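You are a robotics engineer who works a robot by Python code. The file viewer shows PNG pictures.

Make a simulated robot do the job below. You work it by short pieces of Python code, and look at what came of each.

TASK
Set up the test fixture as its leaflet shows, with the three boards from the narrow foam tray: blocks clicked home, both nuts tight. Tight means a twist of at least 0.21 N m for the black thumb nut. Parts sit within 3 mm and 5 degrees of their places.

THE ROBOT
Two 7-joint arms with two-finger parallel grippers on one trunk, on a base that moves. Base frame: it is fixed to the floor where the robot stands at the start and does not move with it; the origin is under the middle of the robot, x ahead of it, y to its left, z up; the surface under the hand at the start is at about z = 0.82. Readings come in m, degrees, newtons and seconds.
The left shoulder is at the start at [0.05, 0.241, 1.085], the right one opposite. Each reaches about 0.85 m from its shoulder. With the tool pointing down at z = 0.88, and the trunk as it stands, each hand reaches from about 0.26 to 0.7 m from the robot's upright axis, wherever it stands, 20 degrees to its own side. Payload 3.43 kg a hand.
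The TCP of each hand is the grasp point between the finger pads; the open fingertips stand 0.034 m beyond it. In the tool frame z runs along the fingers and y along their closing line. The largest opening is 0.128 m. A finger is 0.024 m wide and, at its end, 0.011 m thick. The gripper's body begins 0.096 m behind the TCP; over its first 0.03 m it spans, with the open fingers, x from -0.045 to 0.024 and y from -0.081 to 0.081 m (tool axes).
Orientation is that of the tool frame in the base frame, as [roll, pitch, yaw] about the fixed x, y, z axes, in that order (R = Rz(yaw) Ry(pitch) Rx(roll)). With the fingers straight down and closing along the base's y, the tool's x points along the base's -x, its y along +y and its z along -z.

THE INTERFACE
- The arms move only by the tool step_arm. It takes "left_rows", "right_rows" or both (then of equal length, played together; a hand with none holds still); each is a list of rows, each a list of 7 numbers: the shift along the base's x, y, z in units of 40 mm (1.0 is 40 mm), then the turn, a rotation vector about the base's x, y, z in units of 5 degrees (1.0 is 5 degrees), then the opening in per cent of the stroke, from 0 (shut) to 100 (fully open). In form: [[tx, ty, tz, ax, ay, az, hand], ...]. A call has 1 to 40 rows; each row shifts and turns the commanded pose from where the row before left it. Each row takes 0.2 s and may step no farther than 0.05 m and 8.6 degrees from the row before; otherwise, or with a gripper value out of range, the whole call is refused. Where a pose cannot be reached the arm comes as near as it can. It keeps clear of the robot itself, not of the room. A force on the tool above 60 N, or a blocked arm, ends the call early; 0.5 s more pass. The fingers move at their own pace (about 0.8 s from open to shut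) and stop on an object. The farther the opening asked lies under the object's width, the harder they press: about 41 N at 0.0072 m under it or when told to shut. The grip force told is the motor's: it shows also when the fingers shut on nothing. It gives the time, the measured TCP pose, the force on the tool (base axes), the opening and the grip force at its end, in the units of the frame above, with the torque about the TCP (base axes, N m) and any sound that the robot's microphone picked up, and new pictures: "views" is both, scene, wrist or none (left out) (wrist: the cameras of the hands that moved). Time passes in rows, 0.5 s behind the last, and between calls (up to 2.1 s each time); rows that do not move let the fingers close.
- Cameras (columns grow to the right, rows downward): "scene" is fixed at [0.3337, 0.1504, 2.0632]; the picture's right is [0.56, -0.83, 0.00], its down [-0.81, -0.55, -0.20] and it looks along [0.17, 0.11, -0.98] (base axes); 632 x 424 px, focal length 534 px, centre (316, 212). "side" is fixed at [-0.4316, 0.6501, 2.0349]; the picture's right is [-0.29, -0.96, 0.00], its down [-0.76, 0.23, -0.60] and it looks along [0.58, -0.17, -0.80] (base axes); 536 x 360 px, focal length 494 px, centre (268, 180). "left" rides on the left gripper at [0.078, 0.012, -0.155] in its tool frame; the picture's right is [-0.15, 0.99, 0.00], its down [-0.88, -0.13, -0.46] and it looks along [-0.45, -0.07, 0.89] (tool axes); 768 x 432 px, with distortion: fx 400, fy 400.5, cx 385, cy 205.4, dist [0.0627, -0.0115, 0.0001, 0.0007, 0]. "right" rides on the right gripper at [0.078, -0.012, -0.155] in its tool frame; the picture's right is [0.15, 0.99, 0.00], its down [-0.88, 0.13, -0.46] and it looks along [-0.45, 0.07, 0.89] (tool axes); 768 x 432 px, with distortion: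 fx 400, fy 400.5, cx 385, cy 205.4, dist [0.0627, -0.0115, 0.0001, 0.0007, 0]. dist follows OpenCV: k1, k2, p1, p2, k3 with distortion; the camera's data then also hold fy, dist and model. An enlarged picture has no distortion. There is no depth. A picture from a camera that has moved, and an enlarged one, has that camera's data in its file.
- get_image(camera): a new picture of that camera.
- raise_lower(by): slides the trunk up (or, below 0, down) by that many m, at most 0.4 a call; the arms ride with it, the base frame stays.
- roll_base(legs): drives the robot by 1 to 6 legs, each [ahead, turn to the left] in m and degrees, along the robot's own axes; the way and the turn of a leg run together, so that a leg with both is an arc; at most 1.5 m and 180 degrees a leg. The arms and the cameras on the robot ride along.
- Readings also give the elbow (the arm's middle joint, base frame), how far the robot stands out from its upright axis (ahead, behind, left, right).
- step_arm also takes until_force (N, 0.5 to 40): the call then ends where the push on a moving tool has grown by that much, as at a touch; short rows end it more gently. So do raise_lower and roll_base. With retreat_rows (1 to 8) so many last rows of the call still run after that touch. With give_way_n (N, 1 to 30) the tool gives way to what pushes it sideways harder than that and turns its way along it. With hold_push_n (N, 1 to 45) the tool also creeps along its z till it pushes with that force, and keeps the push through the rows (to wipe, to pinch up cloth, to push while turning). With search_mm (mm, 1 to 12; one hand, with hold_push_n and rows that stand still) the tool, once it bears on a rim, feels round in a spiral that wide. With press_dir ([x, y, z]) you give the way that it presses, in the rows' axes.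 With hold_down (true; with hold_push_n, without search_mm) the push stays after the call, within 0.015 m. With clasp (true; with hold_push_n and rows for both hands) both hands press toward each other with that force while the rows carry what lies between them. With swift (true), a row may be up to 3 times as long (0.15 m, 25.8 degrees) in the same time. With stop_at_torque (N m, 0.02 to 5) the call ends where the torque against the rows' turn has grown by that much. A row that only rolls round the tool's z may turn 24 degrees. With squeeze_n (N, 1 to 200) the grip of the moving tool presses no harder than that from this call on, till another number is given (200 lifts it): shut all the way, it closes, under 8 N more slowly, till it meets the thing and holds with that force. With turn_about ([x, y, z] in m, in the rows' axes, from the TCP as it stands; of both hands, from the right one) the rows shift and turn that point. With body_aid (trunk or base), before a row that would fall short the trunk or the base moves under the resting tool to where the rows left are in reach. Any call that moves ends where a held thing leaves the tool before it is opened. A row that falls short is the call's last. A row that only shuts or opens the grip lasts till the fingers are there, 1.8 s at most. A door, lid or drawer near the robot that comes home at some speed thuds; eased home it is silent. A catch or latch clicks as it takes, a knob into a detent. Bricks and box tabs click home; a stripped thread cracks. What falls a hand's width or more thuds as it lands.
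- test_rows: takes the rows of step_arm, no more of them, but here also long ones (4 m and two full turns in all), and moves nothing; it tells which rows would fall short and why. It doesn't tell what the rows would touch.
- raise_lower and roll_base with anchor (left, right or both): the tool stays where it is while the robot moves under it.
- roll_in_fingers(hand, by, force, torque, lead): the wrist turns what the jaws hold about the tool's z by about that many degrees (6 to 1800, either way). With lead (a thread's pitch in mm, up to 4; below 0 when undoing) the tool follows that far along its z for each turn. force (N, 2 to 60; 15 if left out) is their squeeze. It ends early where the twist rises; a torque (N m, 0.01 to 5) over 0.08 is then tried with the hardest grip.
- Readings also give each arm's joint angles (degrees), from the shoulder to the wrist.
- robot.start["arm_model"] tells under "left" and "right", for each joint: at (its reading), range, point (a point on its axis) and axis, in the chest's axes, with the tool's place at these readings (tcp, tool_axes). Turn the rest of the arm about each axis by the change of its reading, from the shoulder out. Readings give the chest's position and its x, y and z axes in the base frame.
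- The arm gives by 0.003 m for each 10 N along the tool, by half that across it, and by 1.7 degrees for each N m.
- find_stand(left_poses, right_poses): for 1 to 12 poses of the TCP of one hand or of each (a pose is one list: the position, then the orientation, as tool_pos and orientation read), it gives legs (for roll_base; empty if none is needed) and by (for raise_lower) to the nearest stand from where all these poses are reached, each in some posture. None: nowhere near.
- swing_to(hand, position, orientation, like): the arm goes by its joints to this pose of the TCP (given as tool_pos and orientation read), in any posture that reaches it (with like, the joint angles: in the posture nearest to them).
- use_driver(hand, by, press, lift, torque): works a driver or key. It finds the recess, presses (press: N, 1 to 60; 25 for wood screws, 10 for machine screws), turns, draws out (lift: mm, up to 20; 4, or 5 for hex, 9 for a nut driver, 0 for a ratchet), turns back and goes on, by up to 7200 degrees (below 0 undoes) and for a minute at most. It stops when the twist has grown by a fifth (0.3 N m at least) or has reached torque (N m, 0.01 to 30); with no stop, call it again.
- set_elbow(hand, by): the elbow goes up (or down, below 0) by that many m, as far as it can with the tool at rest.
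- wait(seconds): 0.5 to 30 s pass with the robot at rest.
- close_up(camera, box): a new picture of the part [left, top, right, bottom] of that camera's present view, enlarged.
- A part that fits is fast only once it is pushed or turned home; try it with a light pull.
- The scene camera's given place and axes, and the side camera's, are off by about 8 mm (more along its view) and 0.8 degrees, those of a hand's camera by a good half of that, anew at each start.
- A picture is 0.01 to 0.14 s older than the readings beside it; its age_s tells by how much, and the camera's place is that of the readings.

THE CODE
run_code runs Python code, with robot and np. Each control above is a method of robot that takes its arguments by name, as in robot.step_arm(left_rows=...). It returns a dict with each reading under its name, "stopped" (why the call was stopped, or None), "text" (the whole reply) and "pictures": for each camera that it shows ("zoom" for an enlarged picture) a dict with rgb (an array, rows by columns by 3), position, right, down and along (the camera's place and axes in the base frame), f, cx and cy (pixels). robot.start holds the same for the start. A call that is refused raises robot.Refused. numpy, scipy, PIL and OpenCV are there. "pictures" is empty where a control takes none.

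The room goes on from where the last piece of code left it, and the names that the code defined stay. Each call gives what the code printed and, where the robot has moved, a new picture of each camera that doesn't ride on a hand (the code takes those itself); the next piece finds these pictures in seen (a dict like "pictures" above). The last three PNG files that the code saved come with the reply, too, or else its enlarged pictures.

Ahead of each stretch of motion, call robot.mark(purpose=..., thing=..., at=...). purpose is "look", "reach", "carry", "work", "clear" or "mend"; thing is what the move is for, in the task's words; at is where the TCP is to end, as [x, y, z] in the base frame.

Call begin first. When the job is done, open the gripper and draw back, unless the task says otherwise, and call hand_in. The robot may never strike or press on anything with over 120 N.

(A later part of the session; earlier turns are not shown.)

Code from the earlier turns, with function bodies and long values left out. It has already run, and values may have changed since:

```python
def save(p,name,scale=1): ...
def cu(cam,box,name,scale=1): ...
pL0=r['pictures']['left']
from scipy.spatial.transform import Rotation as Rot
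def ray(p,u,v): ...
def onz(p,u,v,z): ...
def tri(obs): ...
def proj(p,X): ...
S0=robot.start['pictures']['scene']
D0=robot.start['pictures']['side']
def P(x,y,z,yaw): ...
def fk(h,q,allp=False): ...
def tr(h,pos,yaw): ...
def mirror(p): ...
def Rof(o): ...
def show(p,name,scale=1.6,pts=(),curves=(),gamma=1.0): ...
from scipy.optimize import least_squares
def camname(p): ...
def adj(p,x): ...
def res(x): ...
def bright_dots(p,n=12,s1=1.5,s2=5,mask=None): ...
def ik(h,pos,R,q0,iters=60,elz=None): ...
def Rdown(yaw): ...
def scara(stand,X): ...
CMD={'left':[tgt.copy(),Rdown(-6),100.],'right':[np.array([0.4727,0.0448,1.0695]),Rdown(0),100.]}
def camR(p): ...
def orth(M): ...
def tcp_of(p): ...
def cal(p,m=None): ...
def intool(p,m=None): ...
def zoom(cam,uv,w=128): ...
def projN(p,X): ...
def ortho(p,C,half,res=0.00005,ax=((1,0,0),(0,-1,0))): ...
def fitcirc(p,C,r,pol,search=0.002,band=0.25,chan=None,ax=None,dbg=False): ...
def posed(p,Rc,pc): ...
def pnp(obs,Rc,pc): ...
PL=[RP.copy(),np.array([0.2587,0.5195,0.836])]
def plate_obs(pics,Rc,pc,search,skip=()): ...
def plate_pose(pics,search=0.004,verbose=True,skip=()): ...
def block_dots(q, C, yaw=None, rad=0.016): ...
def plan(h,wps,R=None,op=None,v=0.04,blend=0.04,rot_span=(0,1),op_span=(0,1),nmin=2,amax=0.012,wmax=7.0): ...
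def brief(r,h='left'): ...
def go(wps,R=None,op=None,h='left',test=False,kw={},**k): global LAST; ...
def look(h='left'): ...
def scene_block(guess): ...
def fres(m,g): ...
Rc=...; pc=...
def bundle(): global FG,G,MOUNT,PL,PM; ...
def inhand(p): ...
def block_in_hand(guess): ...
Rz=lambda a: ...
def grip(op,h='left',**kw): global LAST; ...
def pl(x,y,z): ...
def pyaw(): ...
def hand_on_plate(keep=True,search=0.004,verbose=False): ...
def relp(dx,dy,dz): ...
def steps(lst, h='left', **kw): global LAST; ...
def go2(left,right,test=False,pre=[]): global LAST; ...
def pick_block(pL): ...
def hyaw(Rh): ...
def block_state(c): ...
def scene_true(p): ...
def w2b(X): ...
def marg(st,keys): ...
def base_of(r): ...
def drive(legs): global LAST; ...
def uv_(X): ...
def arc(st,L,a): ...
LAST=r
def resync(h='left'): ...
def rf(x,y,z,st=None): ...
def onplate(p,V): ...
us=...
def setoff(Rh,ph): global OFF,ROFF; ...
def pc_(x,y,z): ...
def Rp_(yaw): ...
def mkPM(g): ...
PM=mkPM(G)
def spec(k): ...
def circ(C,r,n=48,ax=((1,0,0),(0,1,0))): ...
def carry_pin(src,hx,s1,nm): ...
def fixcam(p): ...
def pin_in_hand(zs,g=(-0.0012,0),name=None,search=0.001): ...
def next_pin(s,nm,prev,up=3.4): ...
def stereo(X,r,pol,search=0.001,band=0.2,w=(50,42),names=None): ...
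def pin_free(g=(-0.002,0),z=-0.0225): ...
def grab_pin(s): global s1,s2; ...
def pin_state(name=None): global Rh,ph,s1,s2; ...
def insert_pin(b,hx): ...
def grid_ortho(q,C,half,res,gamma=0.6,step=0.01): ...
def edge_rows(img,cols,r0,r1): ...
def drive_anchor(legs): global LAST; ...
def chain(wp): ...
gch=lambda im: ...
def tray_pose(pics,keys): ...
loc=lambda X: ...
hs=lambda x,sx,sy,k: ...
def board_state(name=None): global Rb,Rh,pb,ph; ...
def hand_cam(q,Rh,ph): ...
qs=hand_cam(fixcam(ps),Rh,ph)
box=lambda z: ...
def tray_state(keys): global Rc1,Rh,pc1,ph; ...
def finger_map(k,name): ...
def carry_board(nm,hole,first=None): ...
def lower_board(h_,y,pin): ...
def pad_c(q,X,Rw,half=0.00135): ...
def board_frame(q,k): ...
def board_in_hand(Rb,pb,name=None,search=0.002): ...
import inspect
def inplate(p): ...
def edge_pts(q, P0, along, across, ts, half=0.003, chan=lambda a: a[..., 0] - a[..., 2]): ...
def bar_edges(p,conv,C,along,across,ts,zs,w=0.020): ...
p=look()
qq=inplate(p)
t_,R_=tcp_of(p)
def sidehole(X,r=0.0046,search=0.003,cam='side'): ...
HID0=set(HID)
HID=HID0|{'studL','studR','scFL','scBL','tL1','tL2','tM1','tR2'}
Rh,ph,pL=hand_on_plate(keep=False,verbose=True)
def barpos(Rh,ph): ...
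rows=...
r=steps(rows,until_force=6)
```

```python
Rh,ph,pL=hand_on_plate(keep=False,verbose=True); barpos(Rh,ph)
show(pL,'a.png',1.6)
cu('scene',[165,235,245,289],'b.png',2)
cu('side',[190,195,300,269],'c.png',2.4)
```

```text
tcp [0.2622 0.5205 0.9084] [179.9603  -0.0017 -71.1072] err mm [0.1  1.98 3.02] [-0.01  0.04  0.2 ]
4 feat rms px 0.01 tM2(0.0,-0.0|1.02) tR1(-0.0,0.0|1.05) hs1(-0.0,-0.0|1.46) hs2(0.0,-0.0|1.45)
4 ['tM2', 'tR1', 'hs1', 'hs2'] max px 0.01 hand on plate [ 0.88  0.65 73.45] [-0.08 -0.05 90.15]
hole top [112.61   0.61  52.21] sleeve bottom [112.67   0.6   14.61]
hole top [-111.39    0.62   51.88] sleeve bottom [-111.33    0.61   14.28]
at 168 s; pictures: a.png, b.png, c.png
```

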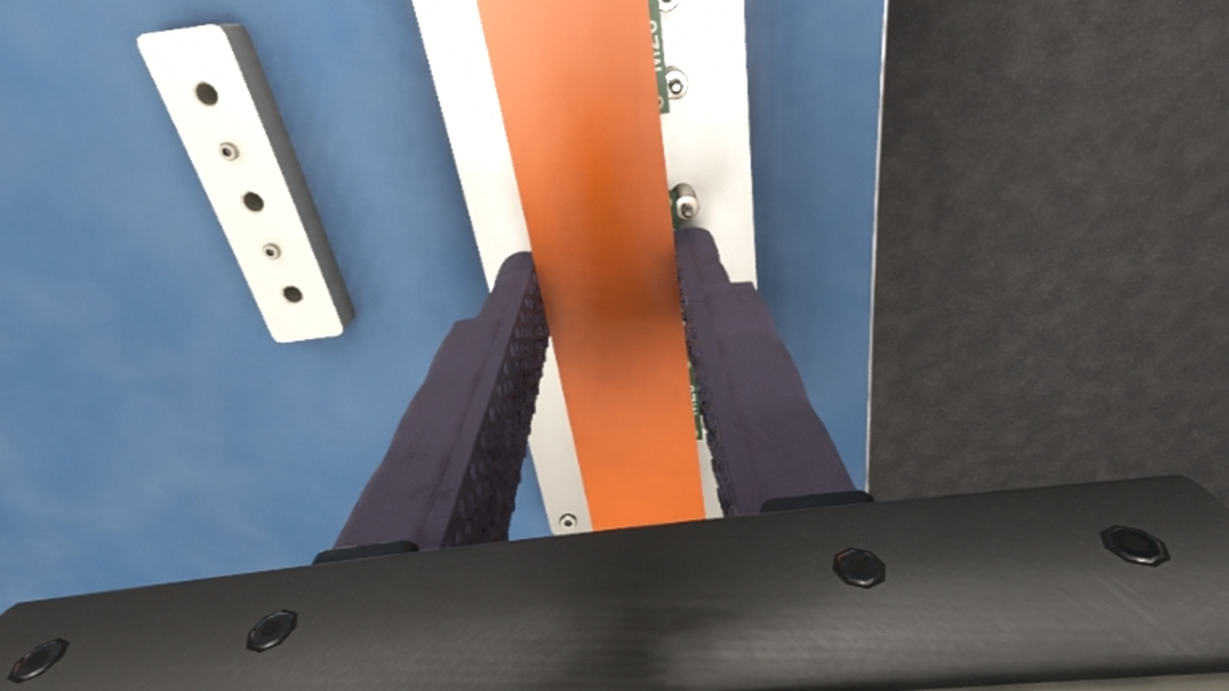

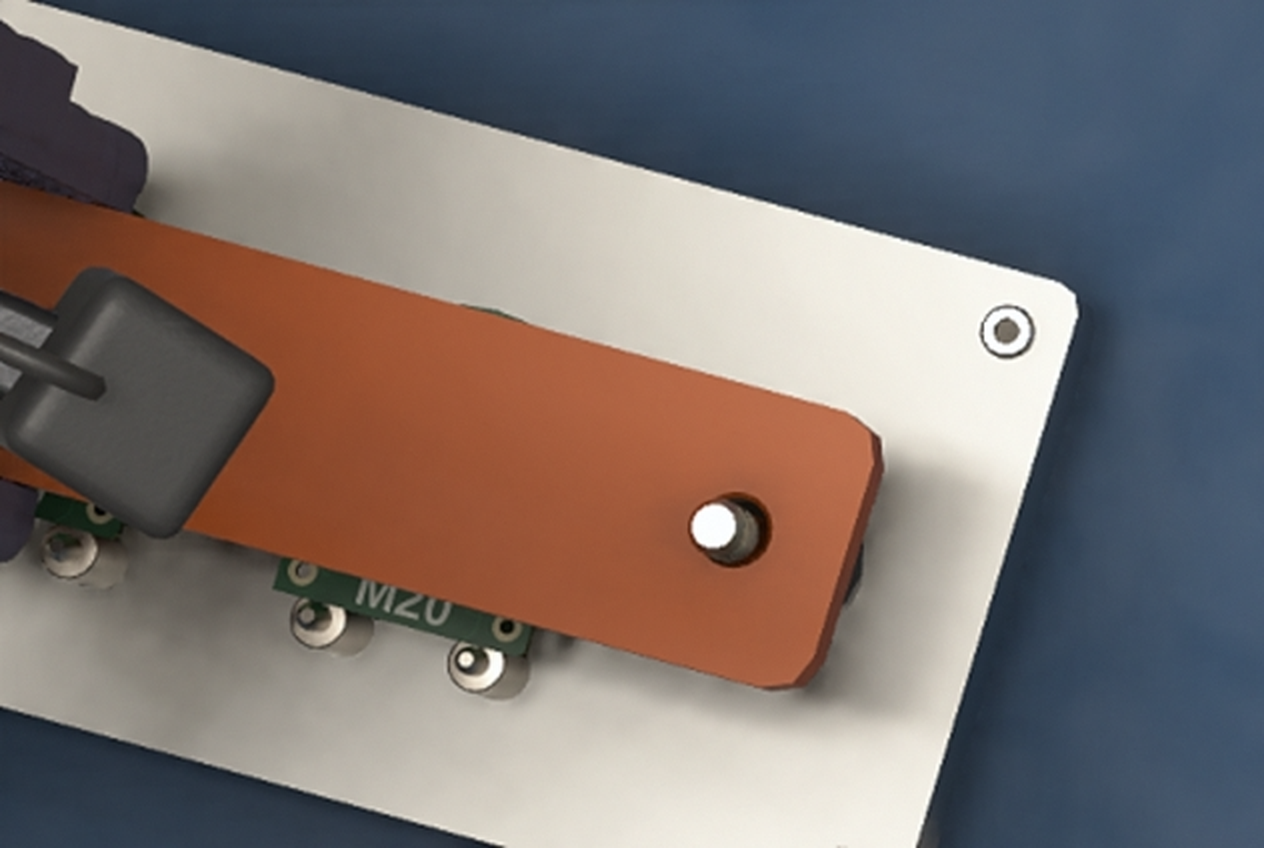

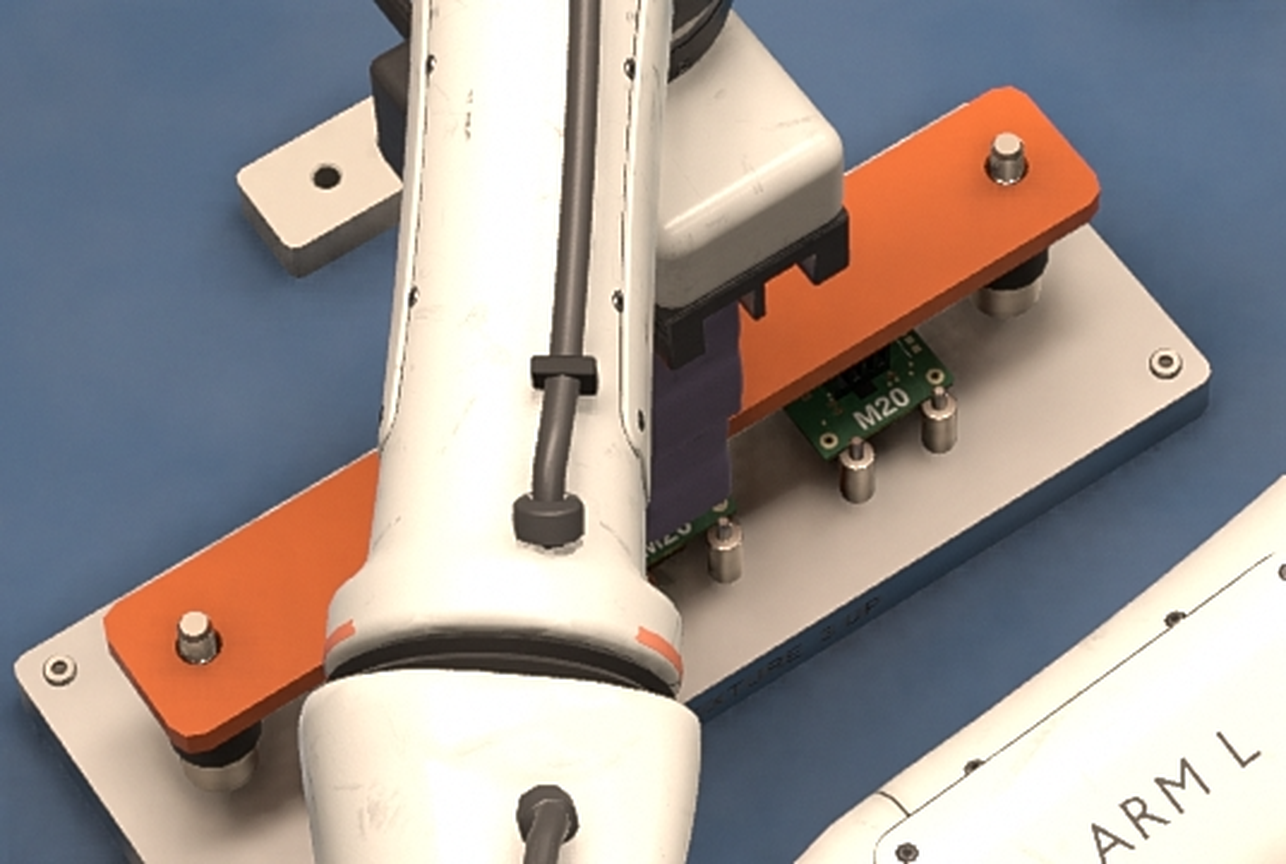

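```python
CMD['left'][0][2]=0.9082
robot.mark(purpose='clear',thing='orange bar',at=list(map(float,pl(0,0,110))))
grip(40)
robot.mark(purpose='reach',thing='black thumb nut',at=list(map(float,pl(-189.8,10.4,22))))
stereo(np.array([-189.8,10.4,-2])/1000,0.0043,+1,search=0.003)
p0=CMD['left'][0].copy()
go([p0+[0,0,0.045],pc_(-189.8,10.4,112),pc_(-189.8,10.4,48)],R=Rp_(90),op=36,blend=[0.035,0.04],op_span=(0.4,0.8),v=0.036,amax=0.010)
```

```text
t 168.4 stopped None pos [0.2631, 0.5195, 0.9085] [-180.0, 0.0, -71.1] F [0.7, -0.5, -0.1] T [0.02, -0.01, 0.04] w 0.0515 gf 0.1 q [88.0, 99.9, -73.7, 134.8, 100.5, -99.8, 126.9] chest [0.1296, 0.064, 1.0828]
{'left_mean force': [-0.66, -0.17, 0.17], 'right_mean force': [-0.08, 0.09, 0.06], "left joints allow a turn about the tool's z of": [300.0, -40.0], 'stops so far': 1}
scene [-187.1    10.56   -2.  ] r 3.88 inl 0.18
side [-189.74   10.64   -2.  ] r 4.32 inl 0.99
stereo [-188.9381   11.2976   -4.7028]
t 171.2 stopped None pos [0.2109, 0.6993, 0.8838] [179.9, 0.2, -71.3] F [-0.6, -0.6, 0.1] T [-0.02, -0.01, 0.02] w 0.0457 gf 0.1 q [87.4, 107.6, -81.8, 104.0, 91.9, -95.4, 87.5] chest [0.13, 0.0642, 1.0835]
{"left joints allow a turn about the tool's z of": [260.0, -80.0], 'stops so far': 1}
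at 171 s; pictures: scene, side, 913_zoom.png, 914_zoom.png
```

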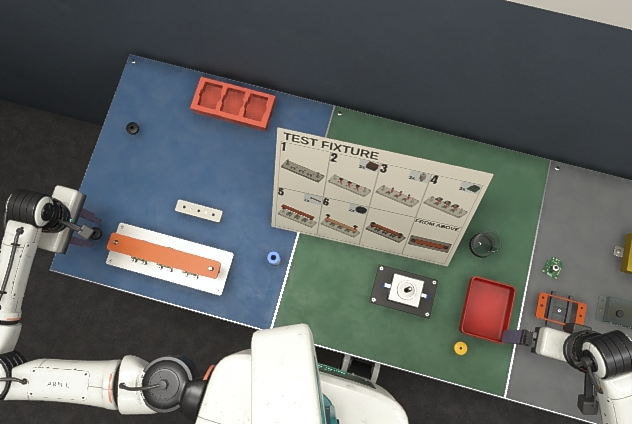

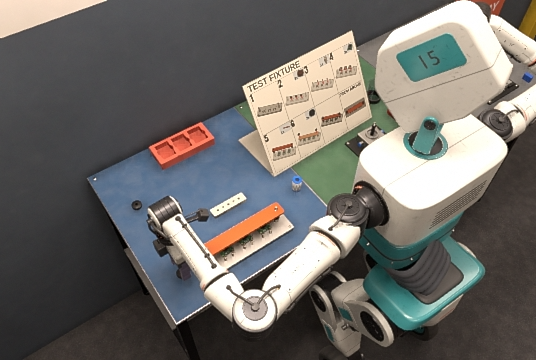

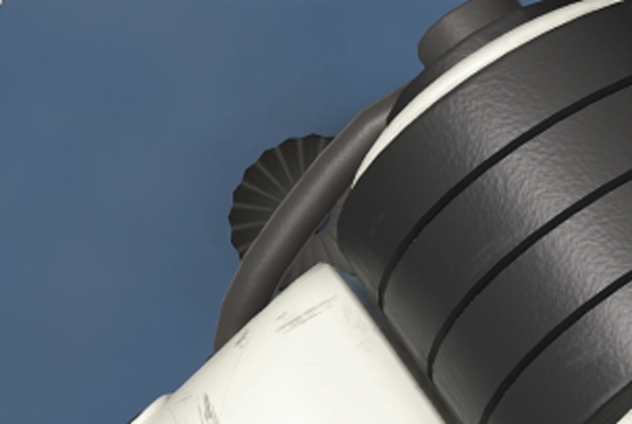

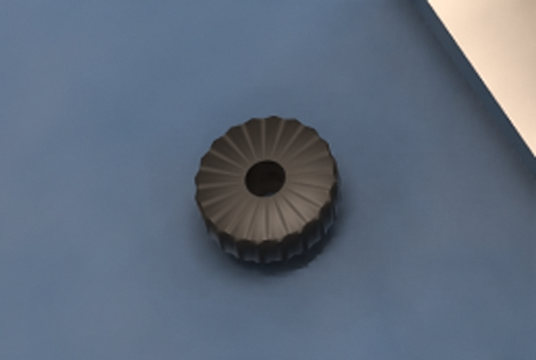

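```python
p=look(); qq=inplate(p); t_,R_=tcp_of(p); tp=PL[0].T@(t_-PL[1])*1000; print('tcp plate',tp)
uv=projN(qq,np.array([-189.8,10.4,-2])/1000); show(p,'a.png',1.6,pts=[uv])
zn=zoom('left',uv+[0,-4],160); qn=inplate(zn); fn=fitcirc(qn,np.array([-189.8,10.4,-2])/1000,0.0043,+1,search=0.003); print(fn['X']*1000,fn['r'],fn['inl'],'rel',fn['X']*1000-tp)
C=fn['X']
show(zn,'b.png',1.6,gamma=0.6,curves=[projN(qn,circ(C,fn['r'])),projN(qn,circ(C,0.016)),projN(qn,circ(C-[0,0,0.010],0.016)),projN(qn,circ(C-[0,0,0.014],fn['r']))])
cu('side',[170,220,260,280],'c.png',2.4)
```

```text
tcp [0.2114 0.7015 0.8839] [179.9832   0.2679 -71.1965] err mm [ 0.22 -0.03  0.49] [0.25 0.1  0.16]
tcp plate [-189.7032   10.6028   48.6939]
[-192.3362   10.9308   -2.    ] 0.004386017259355123 1.0 rel [ -2.633    0.3281 -50.6939]
at 171 s; pictures: a.png, b.png, c.png
```

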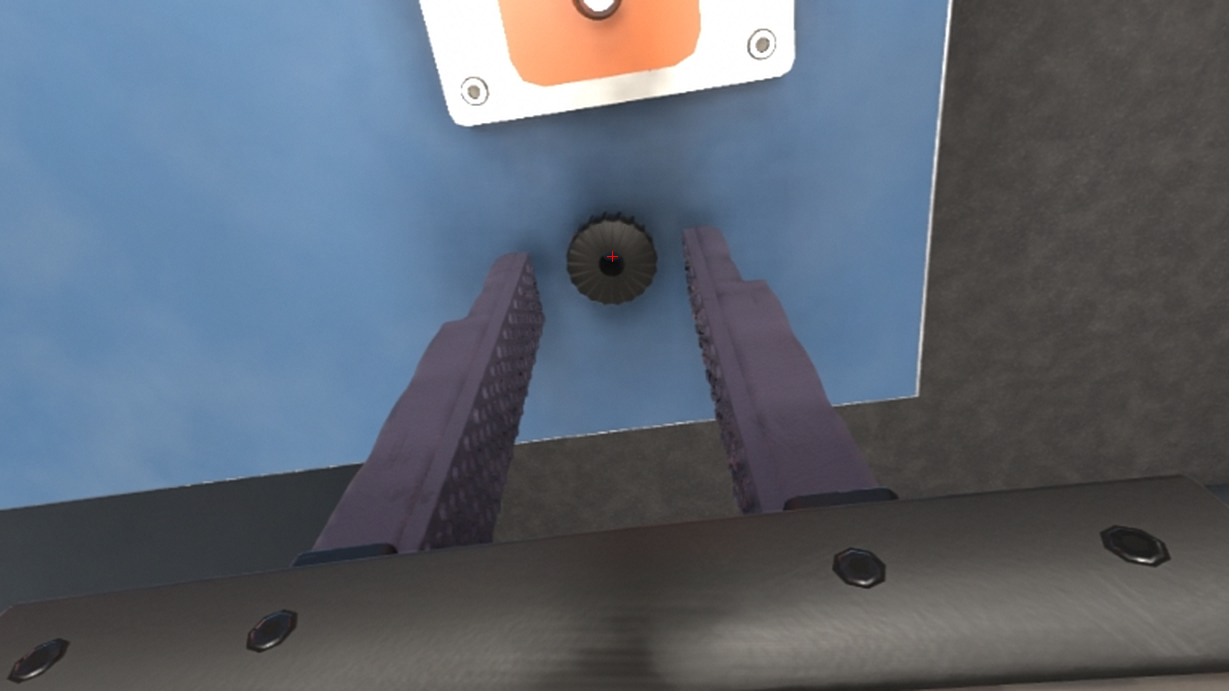

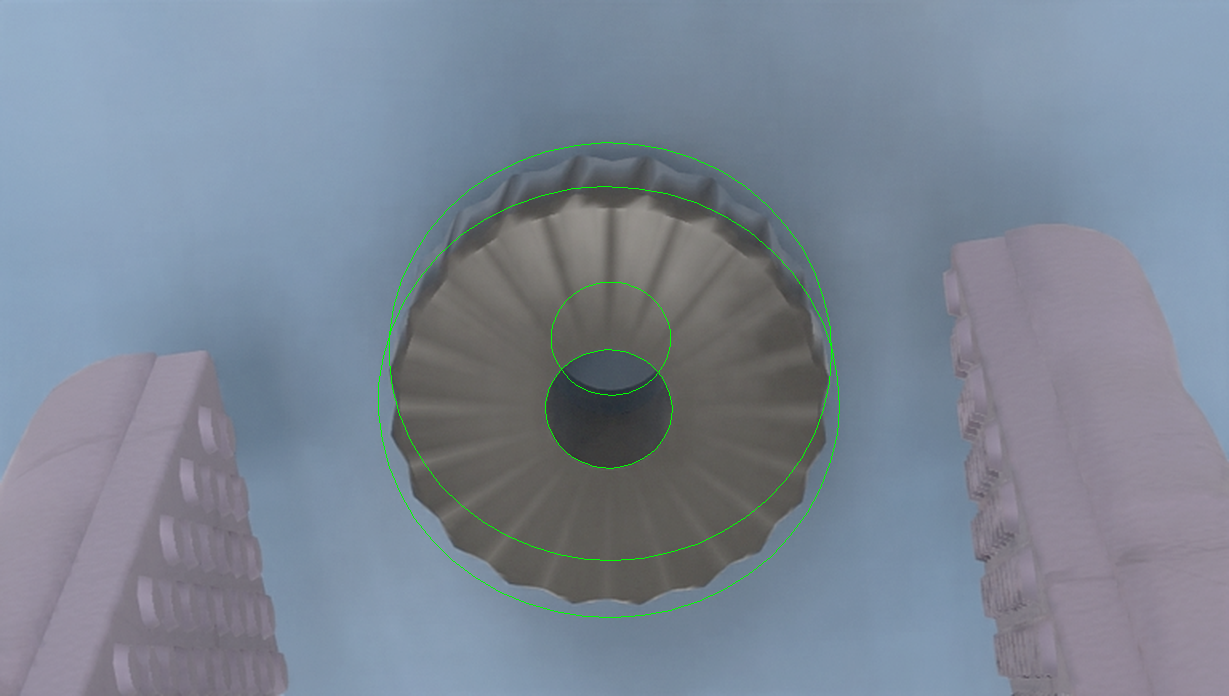

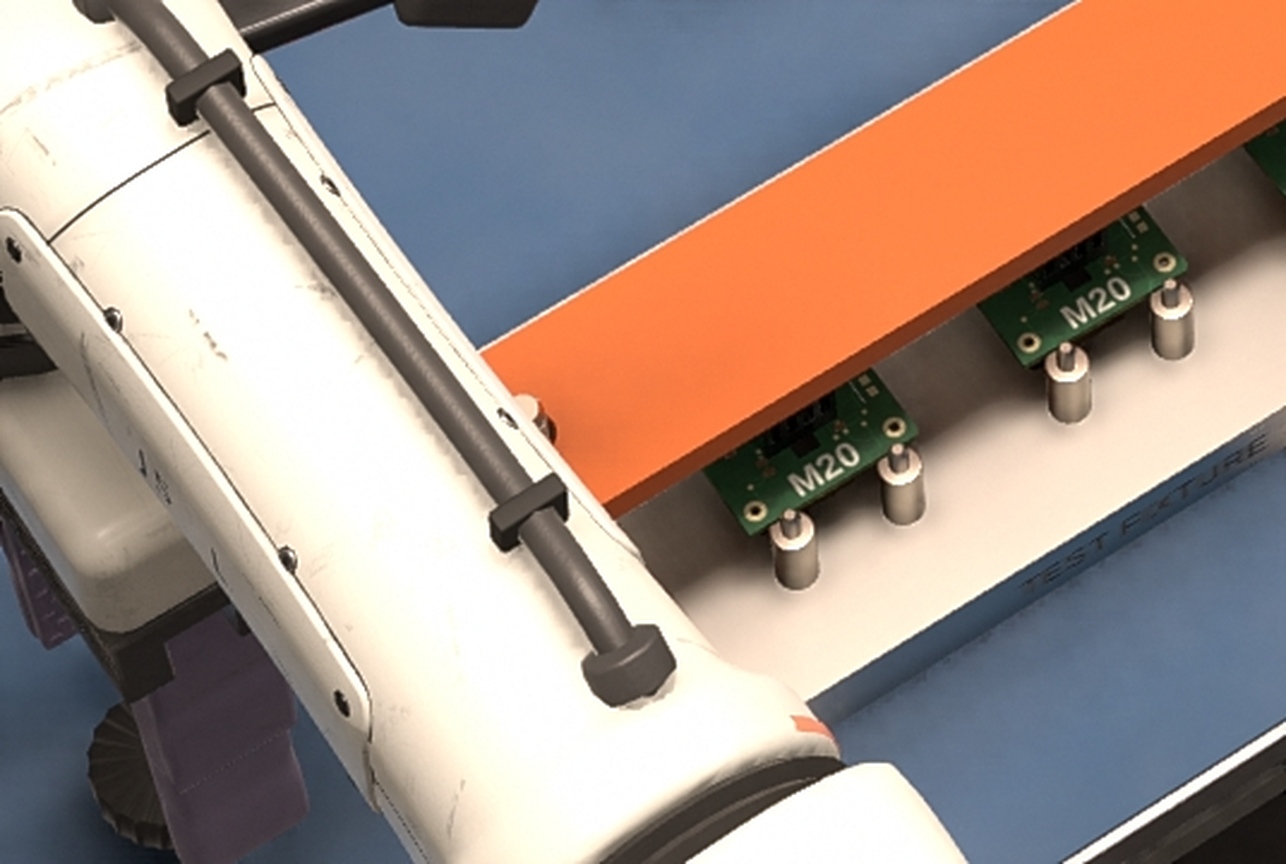

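```python
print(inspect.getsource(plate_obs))
def hand_fit(keys,search=0.004,wt=0.3):
    # hand pose on the plate from few features, tilt held near the reading
    p=look(); qq=inplate(p); Rc0,pc0=camR(qq),qq['position']; Rc,pc=Rc0,pc0
    pics=[zoom('left',projN(qq,PM[k]),128) for k in keys]; skip=[k for k in PM if k not in keys]
    for s in (search,0.0006):
        obs=plate_obs(pics,Rc,pc,s,skip)
        def res(x):
            R=Rot.from_rotvec(x[:3],degrees=True).as_matrix()@Rc0; c=pc0+x[3:]/1000
            return np.r_[np.concatenate([projN(posed(p_,R,c),PM[k])-uv for k,p_,uv,_ in obs])/wt,x[:3]/0.1,x[3:]/1.5]
        x=least_squares(res,np.zeros(6)).x; Rc=Rot.from_rotvec(x[:3],degrees=True).as_matrix()@Rc0; pc=pc0+x[3:]/1000
    q=inhand(p); Rh=Rc@camR(q).T; ph=pc-Rh@q['position']
    print([o[0] for o in obs],'corr',np.round(x,2),'hand on plate',np.round(ph*1000,2),'axis lean deg',np.round(np.degrees(Rh[:2,2]),2),'yaw',round(hyaw(Rh),2))
    return Rh,ph,Rc,pc,p
Rh,ph,Rc,pc,p=hand_fit(['scBL','scFL'])
qn=posed(zn,Rc,pc); fn=fitcirc(qn,np.array([-190,10.4,-1])/1000,0.0043,+1,search=0.003); print(fn['X']*1000,fn['r'])
qs=fixcam(D0); us=projN(qs,np.array([-189.74,10.64,-2])/1000); print(tri([(qn,*fn['uv']),(qs,*us)]))
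for u,v in ((391,434),(826,441),(574,603),(641,604)):
    print(np.linalg.norm(onz(qn,u/1.6,v/1.6,-0.001)-fn['X'])*1000)
```

```text
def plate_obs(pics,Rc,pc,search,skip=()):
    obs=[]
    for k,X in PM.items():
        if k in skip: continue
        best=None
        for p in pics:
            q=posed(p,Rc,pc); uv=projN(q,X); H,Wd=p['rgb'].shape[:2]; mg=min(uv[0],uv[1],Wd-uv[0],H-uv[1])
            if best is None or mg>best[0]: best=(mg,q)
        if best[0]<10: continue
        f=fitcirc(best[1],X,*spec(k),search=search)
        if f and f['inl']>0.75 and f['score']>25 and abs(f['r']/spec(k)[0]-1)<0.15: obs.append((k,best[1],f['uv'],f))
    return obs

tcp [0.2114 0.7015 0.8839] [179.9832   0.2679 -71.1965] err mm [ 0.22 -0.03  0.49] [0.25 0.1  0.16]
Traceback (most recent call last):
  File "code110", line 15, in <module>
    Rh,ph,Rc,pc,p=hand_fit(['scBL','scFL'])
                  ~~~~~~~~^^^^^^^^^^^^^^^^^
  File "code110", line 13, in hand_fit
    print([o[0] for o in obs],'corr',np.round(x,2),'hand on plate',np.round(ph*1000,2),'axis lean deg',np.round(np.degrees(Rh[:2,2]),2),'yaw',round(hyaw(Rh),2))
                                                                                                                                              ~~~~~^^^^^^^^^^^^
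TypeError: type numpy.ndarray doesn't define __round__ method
at 171 s; pictures: 922_zoom.png, 923_zoom.png
```

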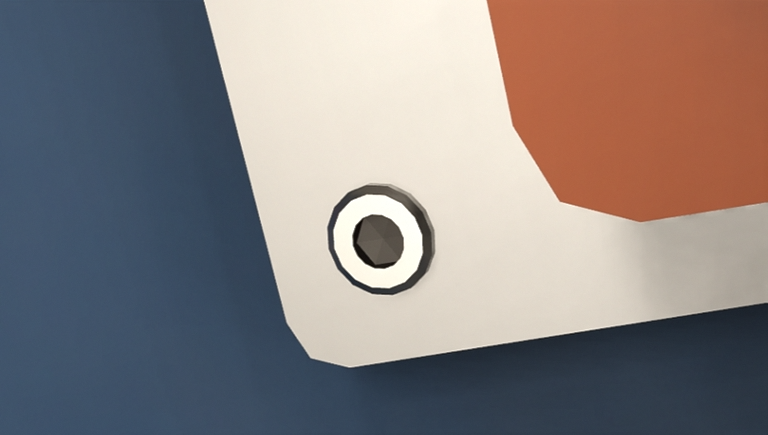

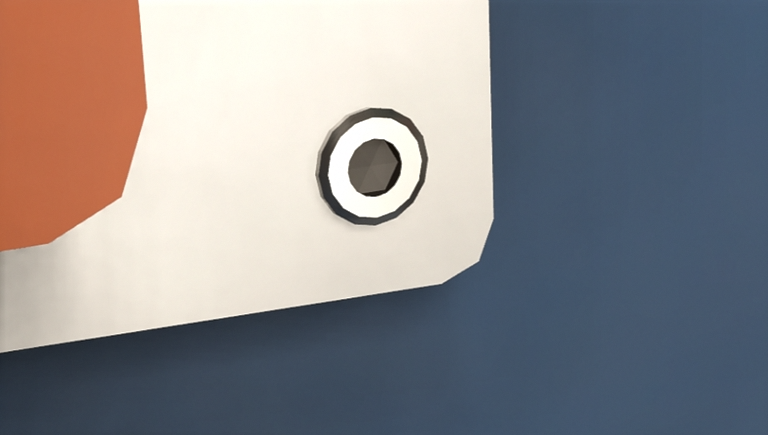

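```python
def hand_fit(keys,search=0.004,wt=0.3):
    p=look(); qq=inplate(p); Rc0,pc0=camR(qq),qq['position']; Rc,pc=Rc0,pc0
    pics=[zoom('left',projN(qq,PM[k]),128) for k in keys]; skip=[k for k in PM if k not in keys]
    for s in (search,0.0006):
        obs=plate_obs(pics,Rc,pc,s,skip)
        def res(x):
            R=Rot.from_rotvec(x[:3],degrees=True).as_matrix()@Rc0; c=pc0+x[3:]/1000
            return np.r_[np.concatenate([projN(posed(p_,R,c),PM[k])-uv for k,p_,uv,_ in obs])/wt,x[:3]/0.1,x[3:]/1.5]
        x=least_squares(res,np.zeros(6)).x; Rc=Rot.from_rotvec(x[:3],degrees=True).as_matrix()@Rc0; pc=pc0+x[3:]/1000
    q=inhand(p); Rh=Rc@camR(q).T; ph=pc-Rh@q['position']
    print([o[0] for o in obs],'corr',np.round(x,2),'hand on plate',np.round(ph*1000,2),'axis lean deg',np.round(np.degrees(Rh[:2,2]),2),'yaw %.2f'%(np.degrees(np.arctan2(Rh[1,0],Rh[0,0]))-90))
    return Rh,ph,Rc,pc,p
Rh,ph,Rc,pc,p=hand_fit(['scBL','scFL'])
qn=posed(zn,Rc,pc); fn=fitcirc(qn,np.array([-190,10.4,-1])/1000,0.0043,+1,search=0.003); print(fn['X']*1000,fn['r'])
qs=fixcam(D0); us=projN(qs,np.array([-189.74,10.64,-2])/1000); print(tri([(qn,*fn['uv']),(qs,*us)]))
for u,v in ((391,434),(826,441),(574,603),(641,604)):
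    print(np.linalg.norm(onz(qn,u/1.6,v/1.6,-0.001)-fn['X'])*1000)
show(zn,'b.png',0.5)
```

```text
tcp [0.2114 0.7015 0.8839] [179.9832   0.2679 -71.1965] err mm [ 0.22 -0.03  0.49] [0.25 0.1  0.16]
['scBL', 'scFL'] corr [-0.02 -0.03 -0.05  1.81 -0.74 -0.23] hand on plate [-187.81    9.89   48.42] axis lean deg [0.24 0.03] yaw -269.89
[-189.9212   10.1149   -1.    ] 0.004357757082029897
(array([-0.1899,  0.0101, -0.0009]), [np.float64(1.149771767600874e-05), np.float64(1.1497717676020988e-05)])
15.205212972198476
15.215194066489987
14.942481372582648
14.96460466819238
at 171 s; pictures: b.png
```

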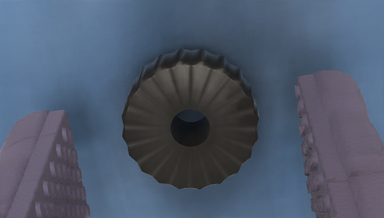

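```python
steps([(-0.6,0.05,-4,(0,-0.1,0)),(-0.8,0.1,-9,(0,-0.1,0)),(-0.3,0,-9,0),(0,0,-4.4,0)])
```

```text
t 172.3 stopped None pos [0.2107, 0.7018, 0.8573] [179.9, -0.3, -71.3] F [-0.2, 0.5, 1.0] T [-0.01, -0.02, 0.02] w 0.0457 gf 0.1 q [85.6, 107.9, -85.3, 103.7, 91.7, -90.1, 86.8] chest [0.1301, 0.0642, 1.0835]
{"left joints allow a turn about the tool's z of": [250.0, -80.0], 'stops so far': 1}
at 172 s; pictures: scene, side
```

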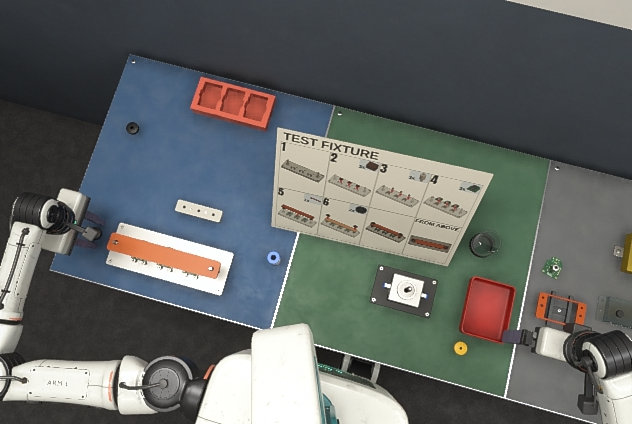

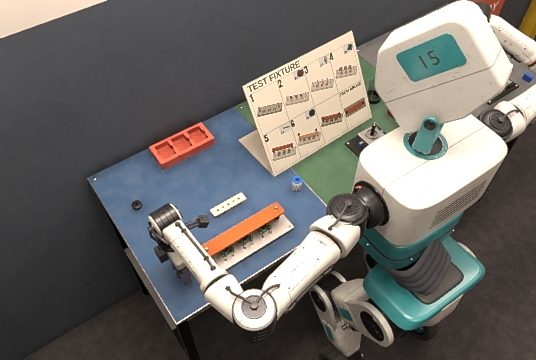

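```python
def nut_in_hand(z=-23,name=None,x=0,y=0):
    X=np.array([x,y,z])/1000; zz=zoom('left',projN(inhand(pL0),X),160); q=inhand(zz)
    f=fitcirc(q,X,0.00435,+1,search=0.003)
    o=q['position']; X2=o+(f['X']-o)*0.004355/f['r']
    print('nut in hand at given z',np.round(f['X']*1000,2),'r %.3f inl %.2f'%(f['r']*1000,f['inl']),'by size',np.round(X2*1000,2))
    if name: show(zz,name,1.6,gamma=0.6,curves=[projN(q,circ(f['X'],f['r'])),projN(q,circ(f['X'],0.015))])
    return f['X'],zz
Rh,ph,Rc,pc,p=hand_fit(['scBL','scFL'])
N=Rh.T@(np.array([-189.92,10.11,-1])/1000-ph); print(N*1000)
NH,zz=nut_in_hand(N[2]*1000,'a.png')
```

```text
tcp [0.2111 0.7038 0.8566] [-179.9693   -0.2798  -71.2135] err mm [ 0.35  0.56 -0.34] [-0.07 -0.05  0.15]
['scBL', 'scFL'] corr [-0.02 -0.03 -0.05  2.4  -1.08  0.55] hand on plate [-189.42    9.99   21.96] axis lean deg [-0.31 -0.01] yaw -269.90
[  0.6206  -0.1171 -22.9611]
nut in hand at given z [  0.61  -0.13 -22.96] r 4.362 inl 1.00 by size [  0.5   -0.11 -22.7 ]
at 172 s; pictures: a.png
```

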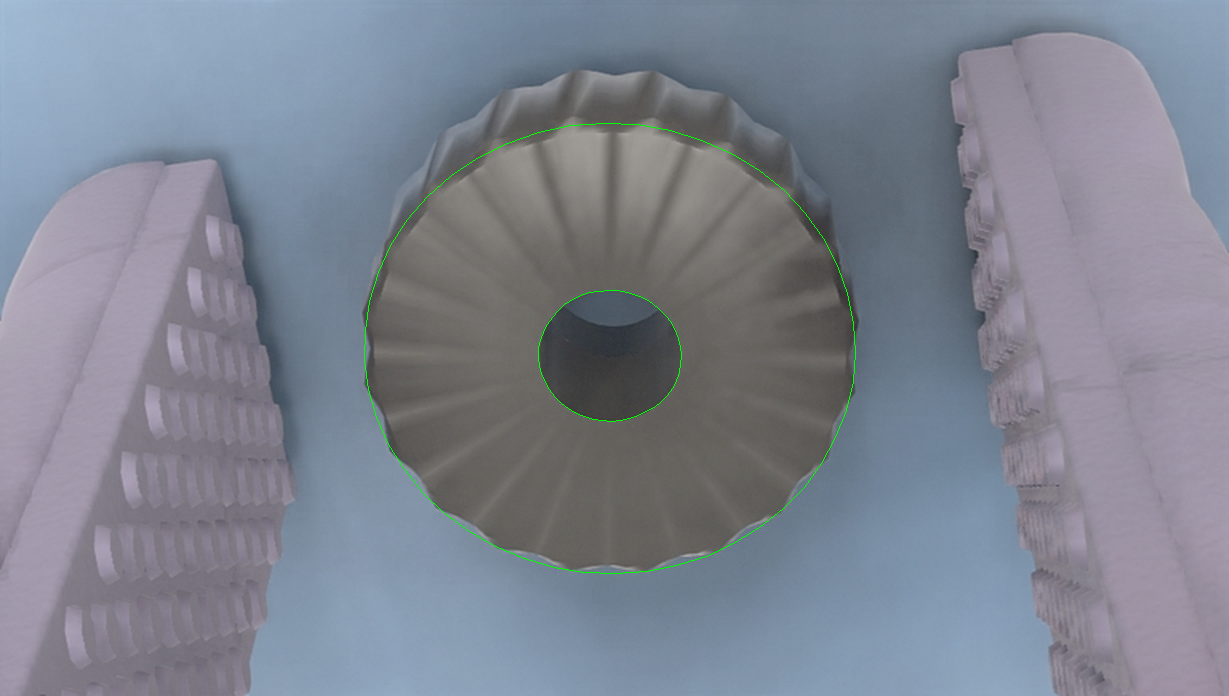

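```python
steps([(-0.35,0.05,0,(0,0.15,0),30),(0,0,0,0,24),(0,0,0,0,10),(0,0,0,0,0)],squeeze_n=20)
NH,zz=nut_in_hand(-23,'a.png')
if 0.026<LAST['left_width']<0.032 and LAST['left_grasp_force']>12:
    robot.mark(purpose='carry',thing='black thumb nut',at=list(map(float,pl(-112,0,96))))
    p0=CMD['left'][0].copy()
    go([p0+[0,0,0.102],pc_(-112.5,0,124),pc_(-112.5,0,107)],blend=[0.035,0.015],v=0.03,amax=0.009)
```

```text
t 173.9 stopped None pos [0.2112, 0.7034, 0.8579] [179.9, -0.3, -71.3] F [-1.7, 0.9, -0.1] T [0.0, 0.0, 0.03] w 0.0288 gf 19.9 q [85.5, 107.7, -85.2, 103.5, 91.7, -90.2, 86.7] chest [0.1301, 0.0642, 1.0835]
{'left_mean force': [0.01, 0.0, 0.29], 'right_mean force': [0.21, 0.3, -0.17], "left joints allow a turn about the tool's z of": [250.0, -80.0], 'stops so far': 1}
nut in hand at given z [  0.15  -0.03 -23.  ] r 4.362 inl 1.00 by size [  0.02  -0.01 -22.72]
t 176.2 stopped None pos [0.227, 0.6239, 0.9427] [179.9, -0.3, -71.3] F [-0.7, -0.1, 0.4] T [0.02, 0.02, 0.04] w 0.0288 gf 19.7 q [87.3, 107.0, -69.5, 117.0, 99.3, -105.5, 102.3] chest [0.13, 0.0642, 1.0835]
{"left joints allow a turn about the tool's z of": [270.0, -70.0], 'stops so far': 1}
at 176 s; pictures: scene, side, a.png
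```

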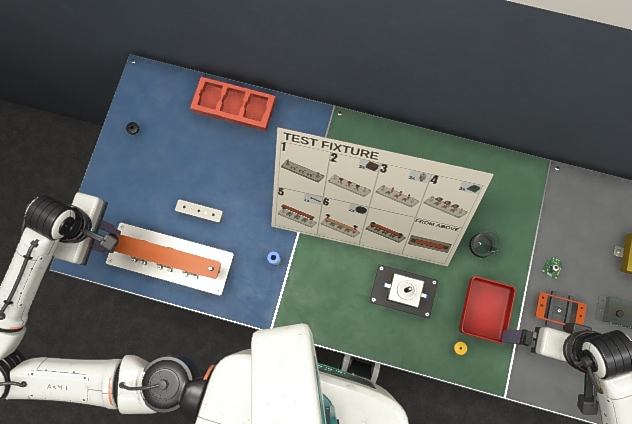

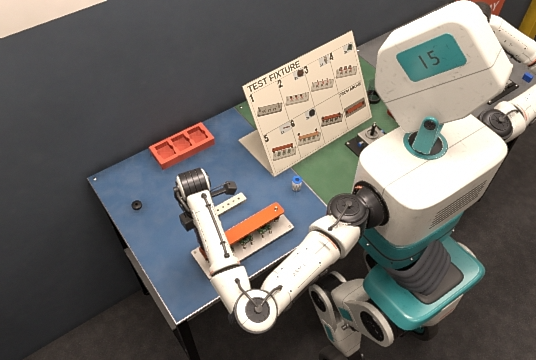

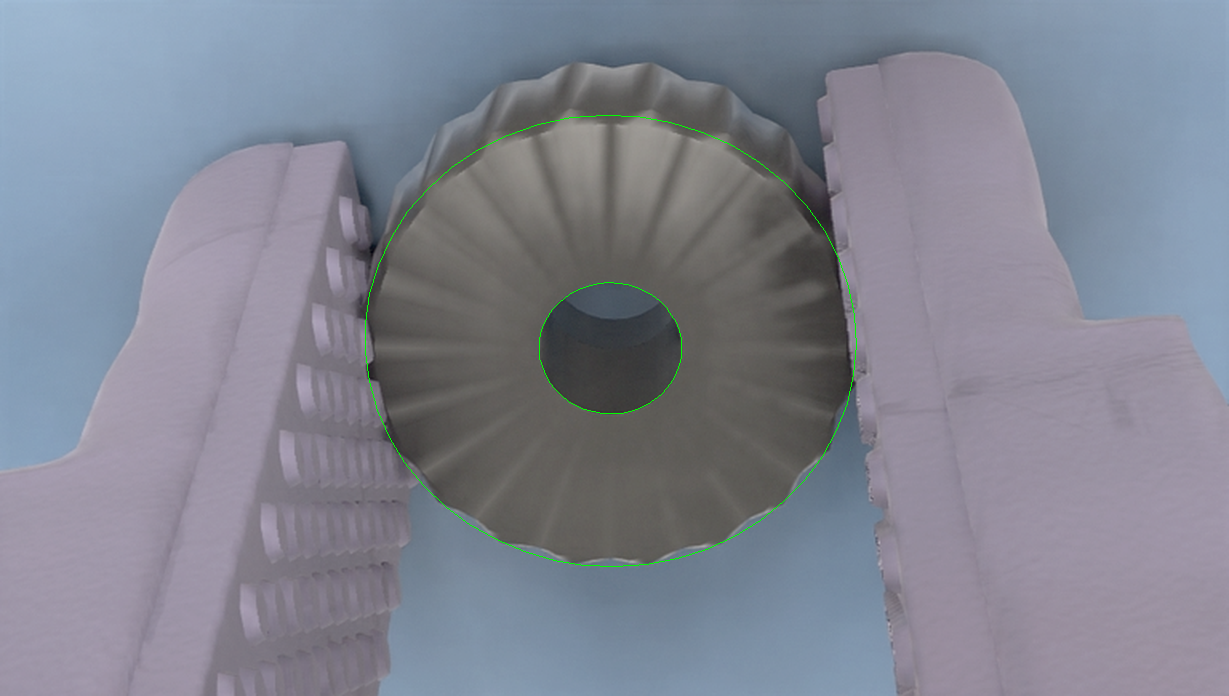

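```python
p=look(); qq=inplate(p); show(p,'a.png',1.6,pts=[projN(qq,PM[k]) for k in PM if k not in HID0])
NH,zz=nut_in_hand(-23,'b.png')
Rh,ph,Rc,pc,p=hand_fit(['scBL','scFL','tL1','tL2','hs1'])
print('nut top',(ph+Rh@NH)*1000,'bottom',(ph+Rh@(NH-[0,0,0.015]))*1000)
```

```text
tcp [0.2258 0.6256 0.9414] [-179.9631   -0.2849  -71.1598] err mm [-0.26  0.57 -0.95] [-0.21 -0.11  0.2 ]
nut in hand at given z [  0.16  -0.03 -23.  ] r 4.352 inl 0.72 by size [  0.2   -0.04 -23.1 ]
tcp [0.2258 0.6256 0.9414] [-179.9631   -0.2849  -71.1598] err mm [-0.26  0.57 -0.95] [-0.21 -0.11  0.2 ]
['scFL', 'tL1', 'tL2'] corr [ 0.02 -0.03 -0.08  1.61  0.58  0.94] hand on plate [-111.42    0.69  107.17] axis lean deg [-0.31 -0.06] yaw -269.89
nut top [-111.452     0.7399   84.17  ] bottom [-111.3706    0.756    69.1702]
at 176 s; pictures: a.png, b.png
```

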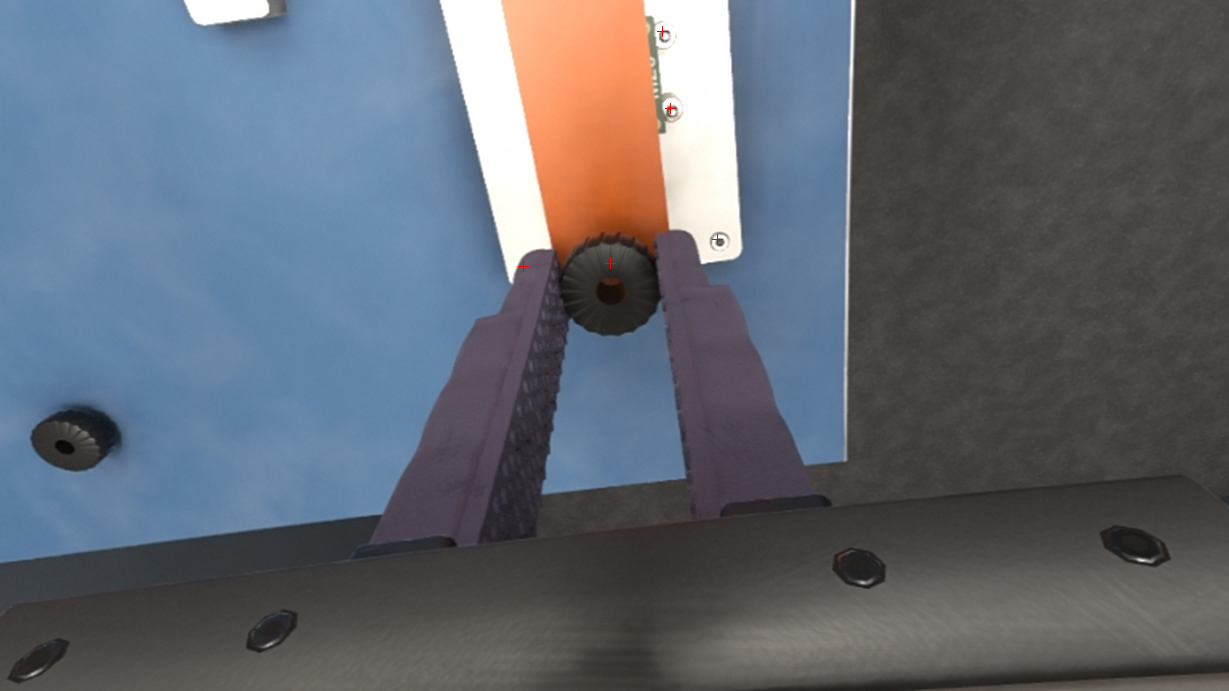

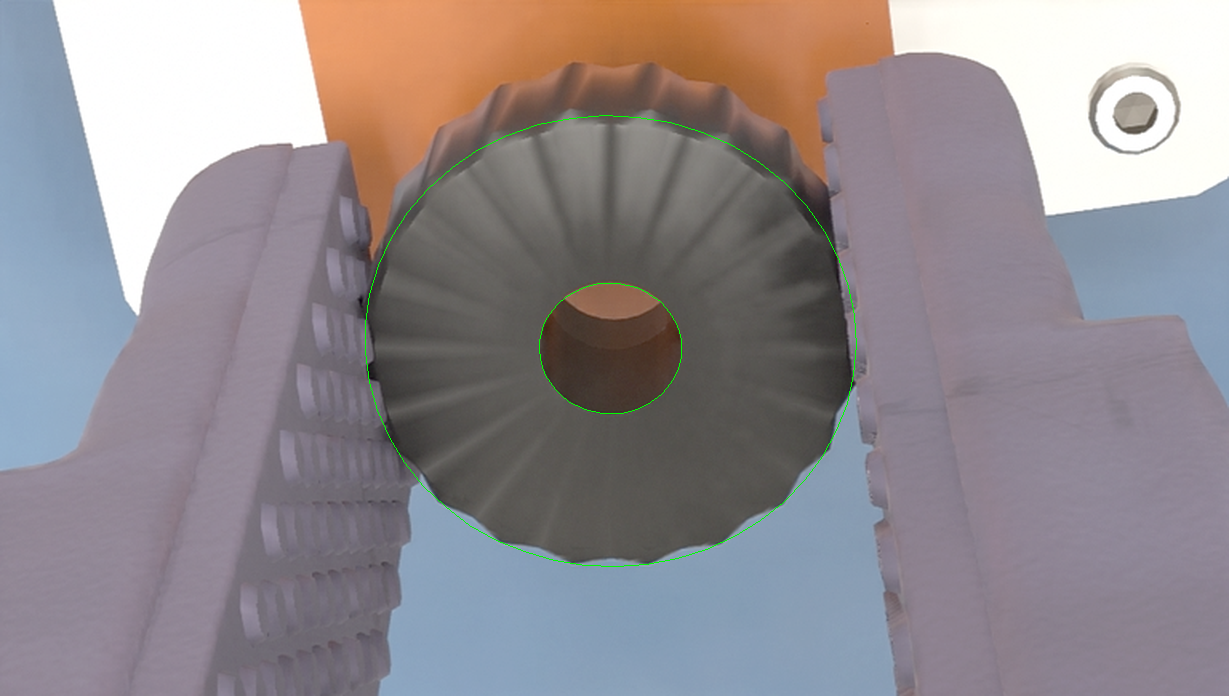

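```python
r=steps([(-0.3,-0.35,-1.5,0),(-0.2,-0.25,-2,0),(0,0,-1.5,0)]+[(0,0,-1.2,0)]*10,until_force=4)
```

```text
t 179.2 stopped stopped in row 12 (left hand): the force on the tool changed by as much as was asked; the commanded pose now lies on the row's line, as far along as the tool got pos [0.2255, 0.6257, 0.929] [179.9, -0.2, -71.2] F [0.1, 0.5, 0.3] T [0.01, 0.01, 0.0] w 0.0287 gf 19.9 q [86.3, 108.0, -71.1, 117.7, 98.6, -103.0, 101.9] chest [0.1301, 0.0641, 1.0835]
{"left joints allow a turn about the tool's z of": [270.0, -70.0], 'stops so far': 1, 'stopped in row 12 (left hand)': "the force on the tool changed by as much as was asked; the commanded pose now lies on the row's line, as far along as the tool got"}
at 179 s; pictures: scene, side
```

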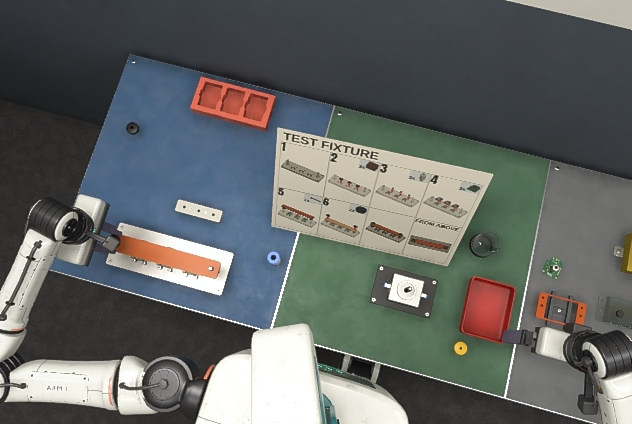

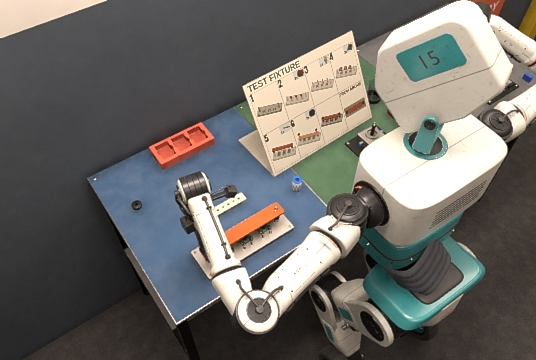

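```python
NH,zz=nut_in_hand(-23,'b.png')
Rh,ph,Rc,pc,p=hand_fit(['scFL','tL1','tL2'])
print('nut top',(ph+Rh@NH)*1000,'bottom',(ph+Rh@(NH-[0,0,0.015]))*1000)
print(robot.test_rows(left_rows=[[0,0,0,0,0,-4,0]]*13)['text'])
```

```text
nut in hand at given z [  0.38  -0.1  -23.  ] r 4.170 inl 0.69 by size [  3.7   -0.72 -30.65]
tcp [0.227  0.6251 0.9301] [-179.864    -0.2326  -71.1982] err mm [ 1.73 -0.19  4.75] [-0.13 -0.19  0.16]
['scFL', 'tL1', 'tL2'] corr [-0.03 -0.02 -0.02  0.35 -1.14  0.44] hand on plate [-111.87   -0.21   95.35] axis lean deg [-0.25 -0.11] yaw -269.86
nut top [-112.1518   -0.0724   72.3515] bottom [-112.0859   -0.0441   57.3517]
every row is in reach
at 179 s; pictures: scene, side, b.png
```

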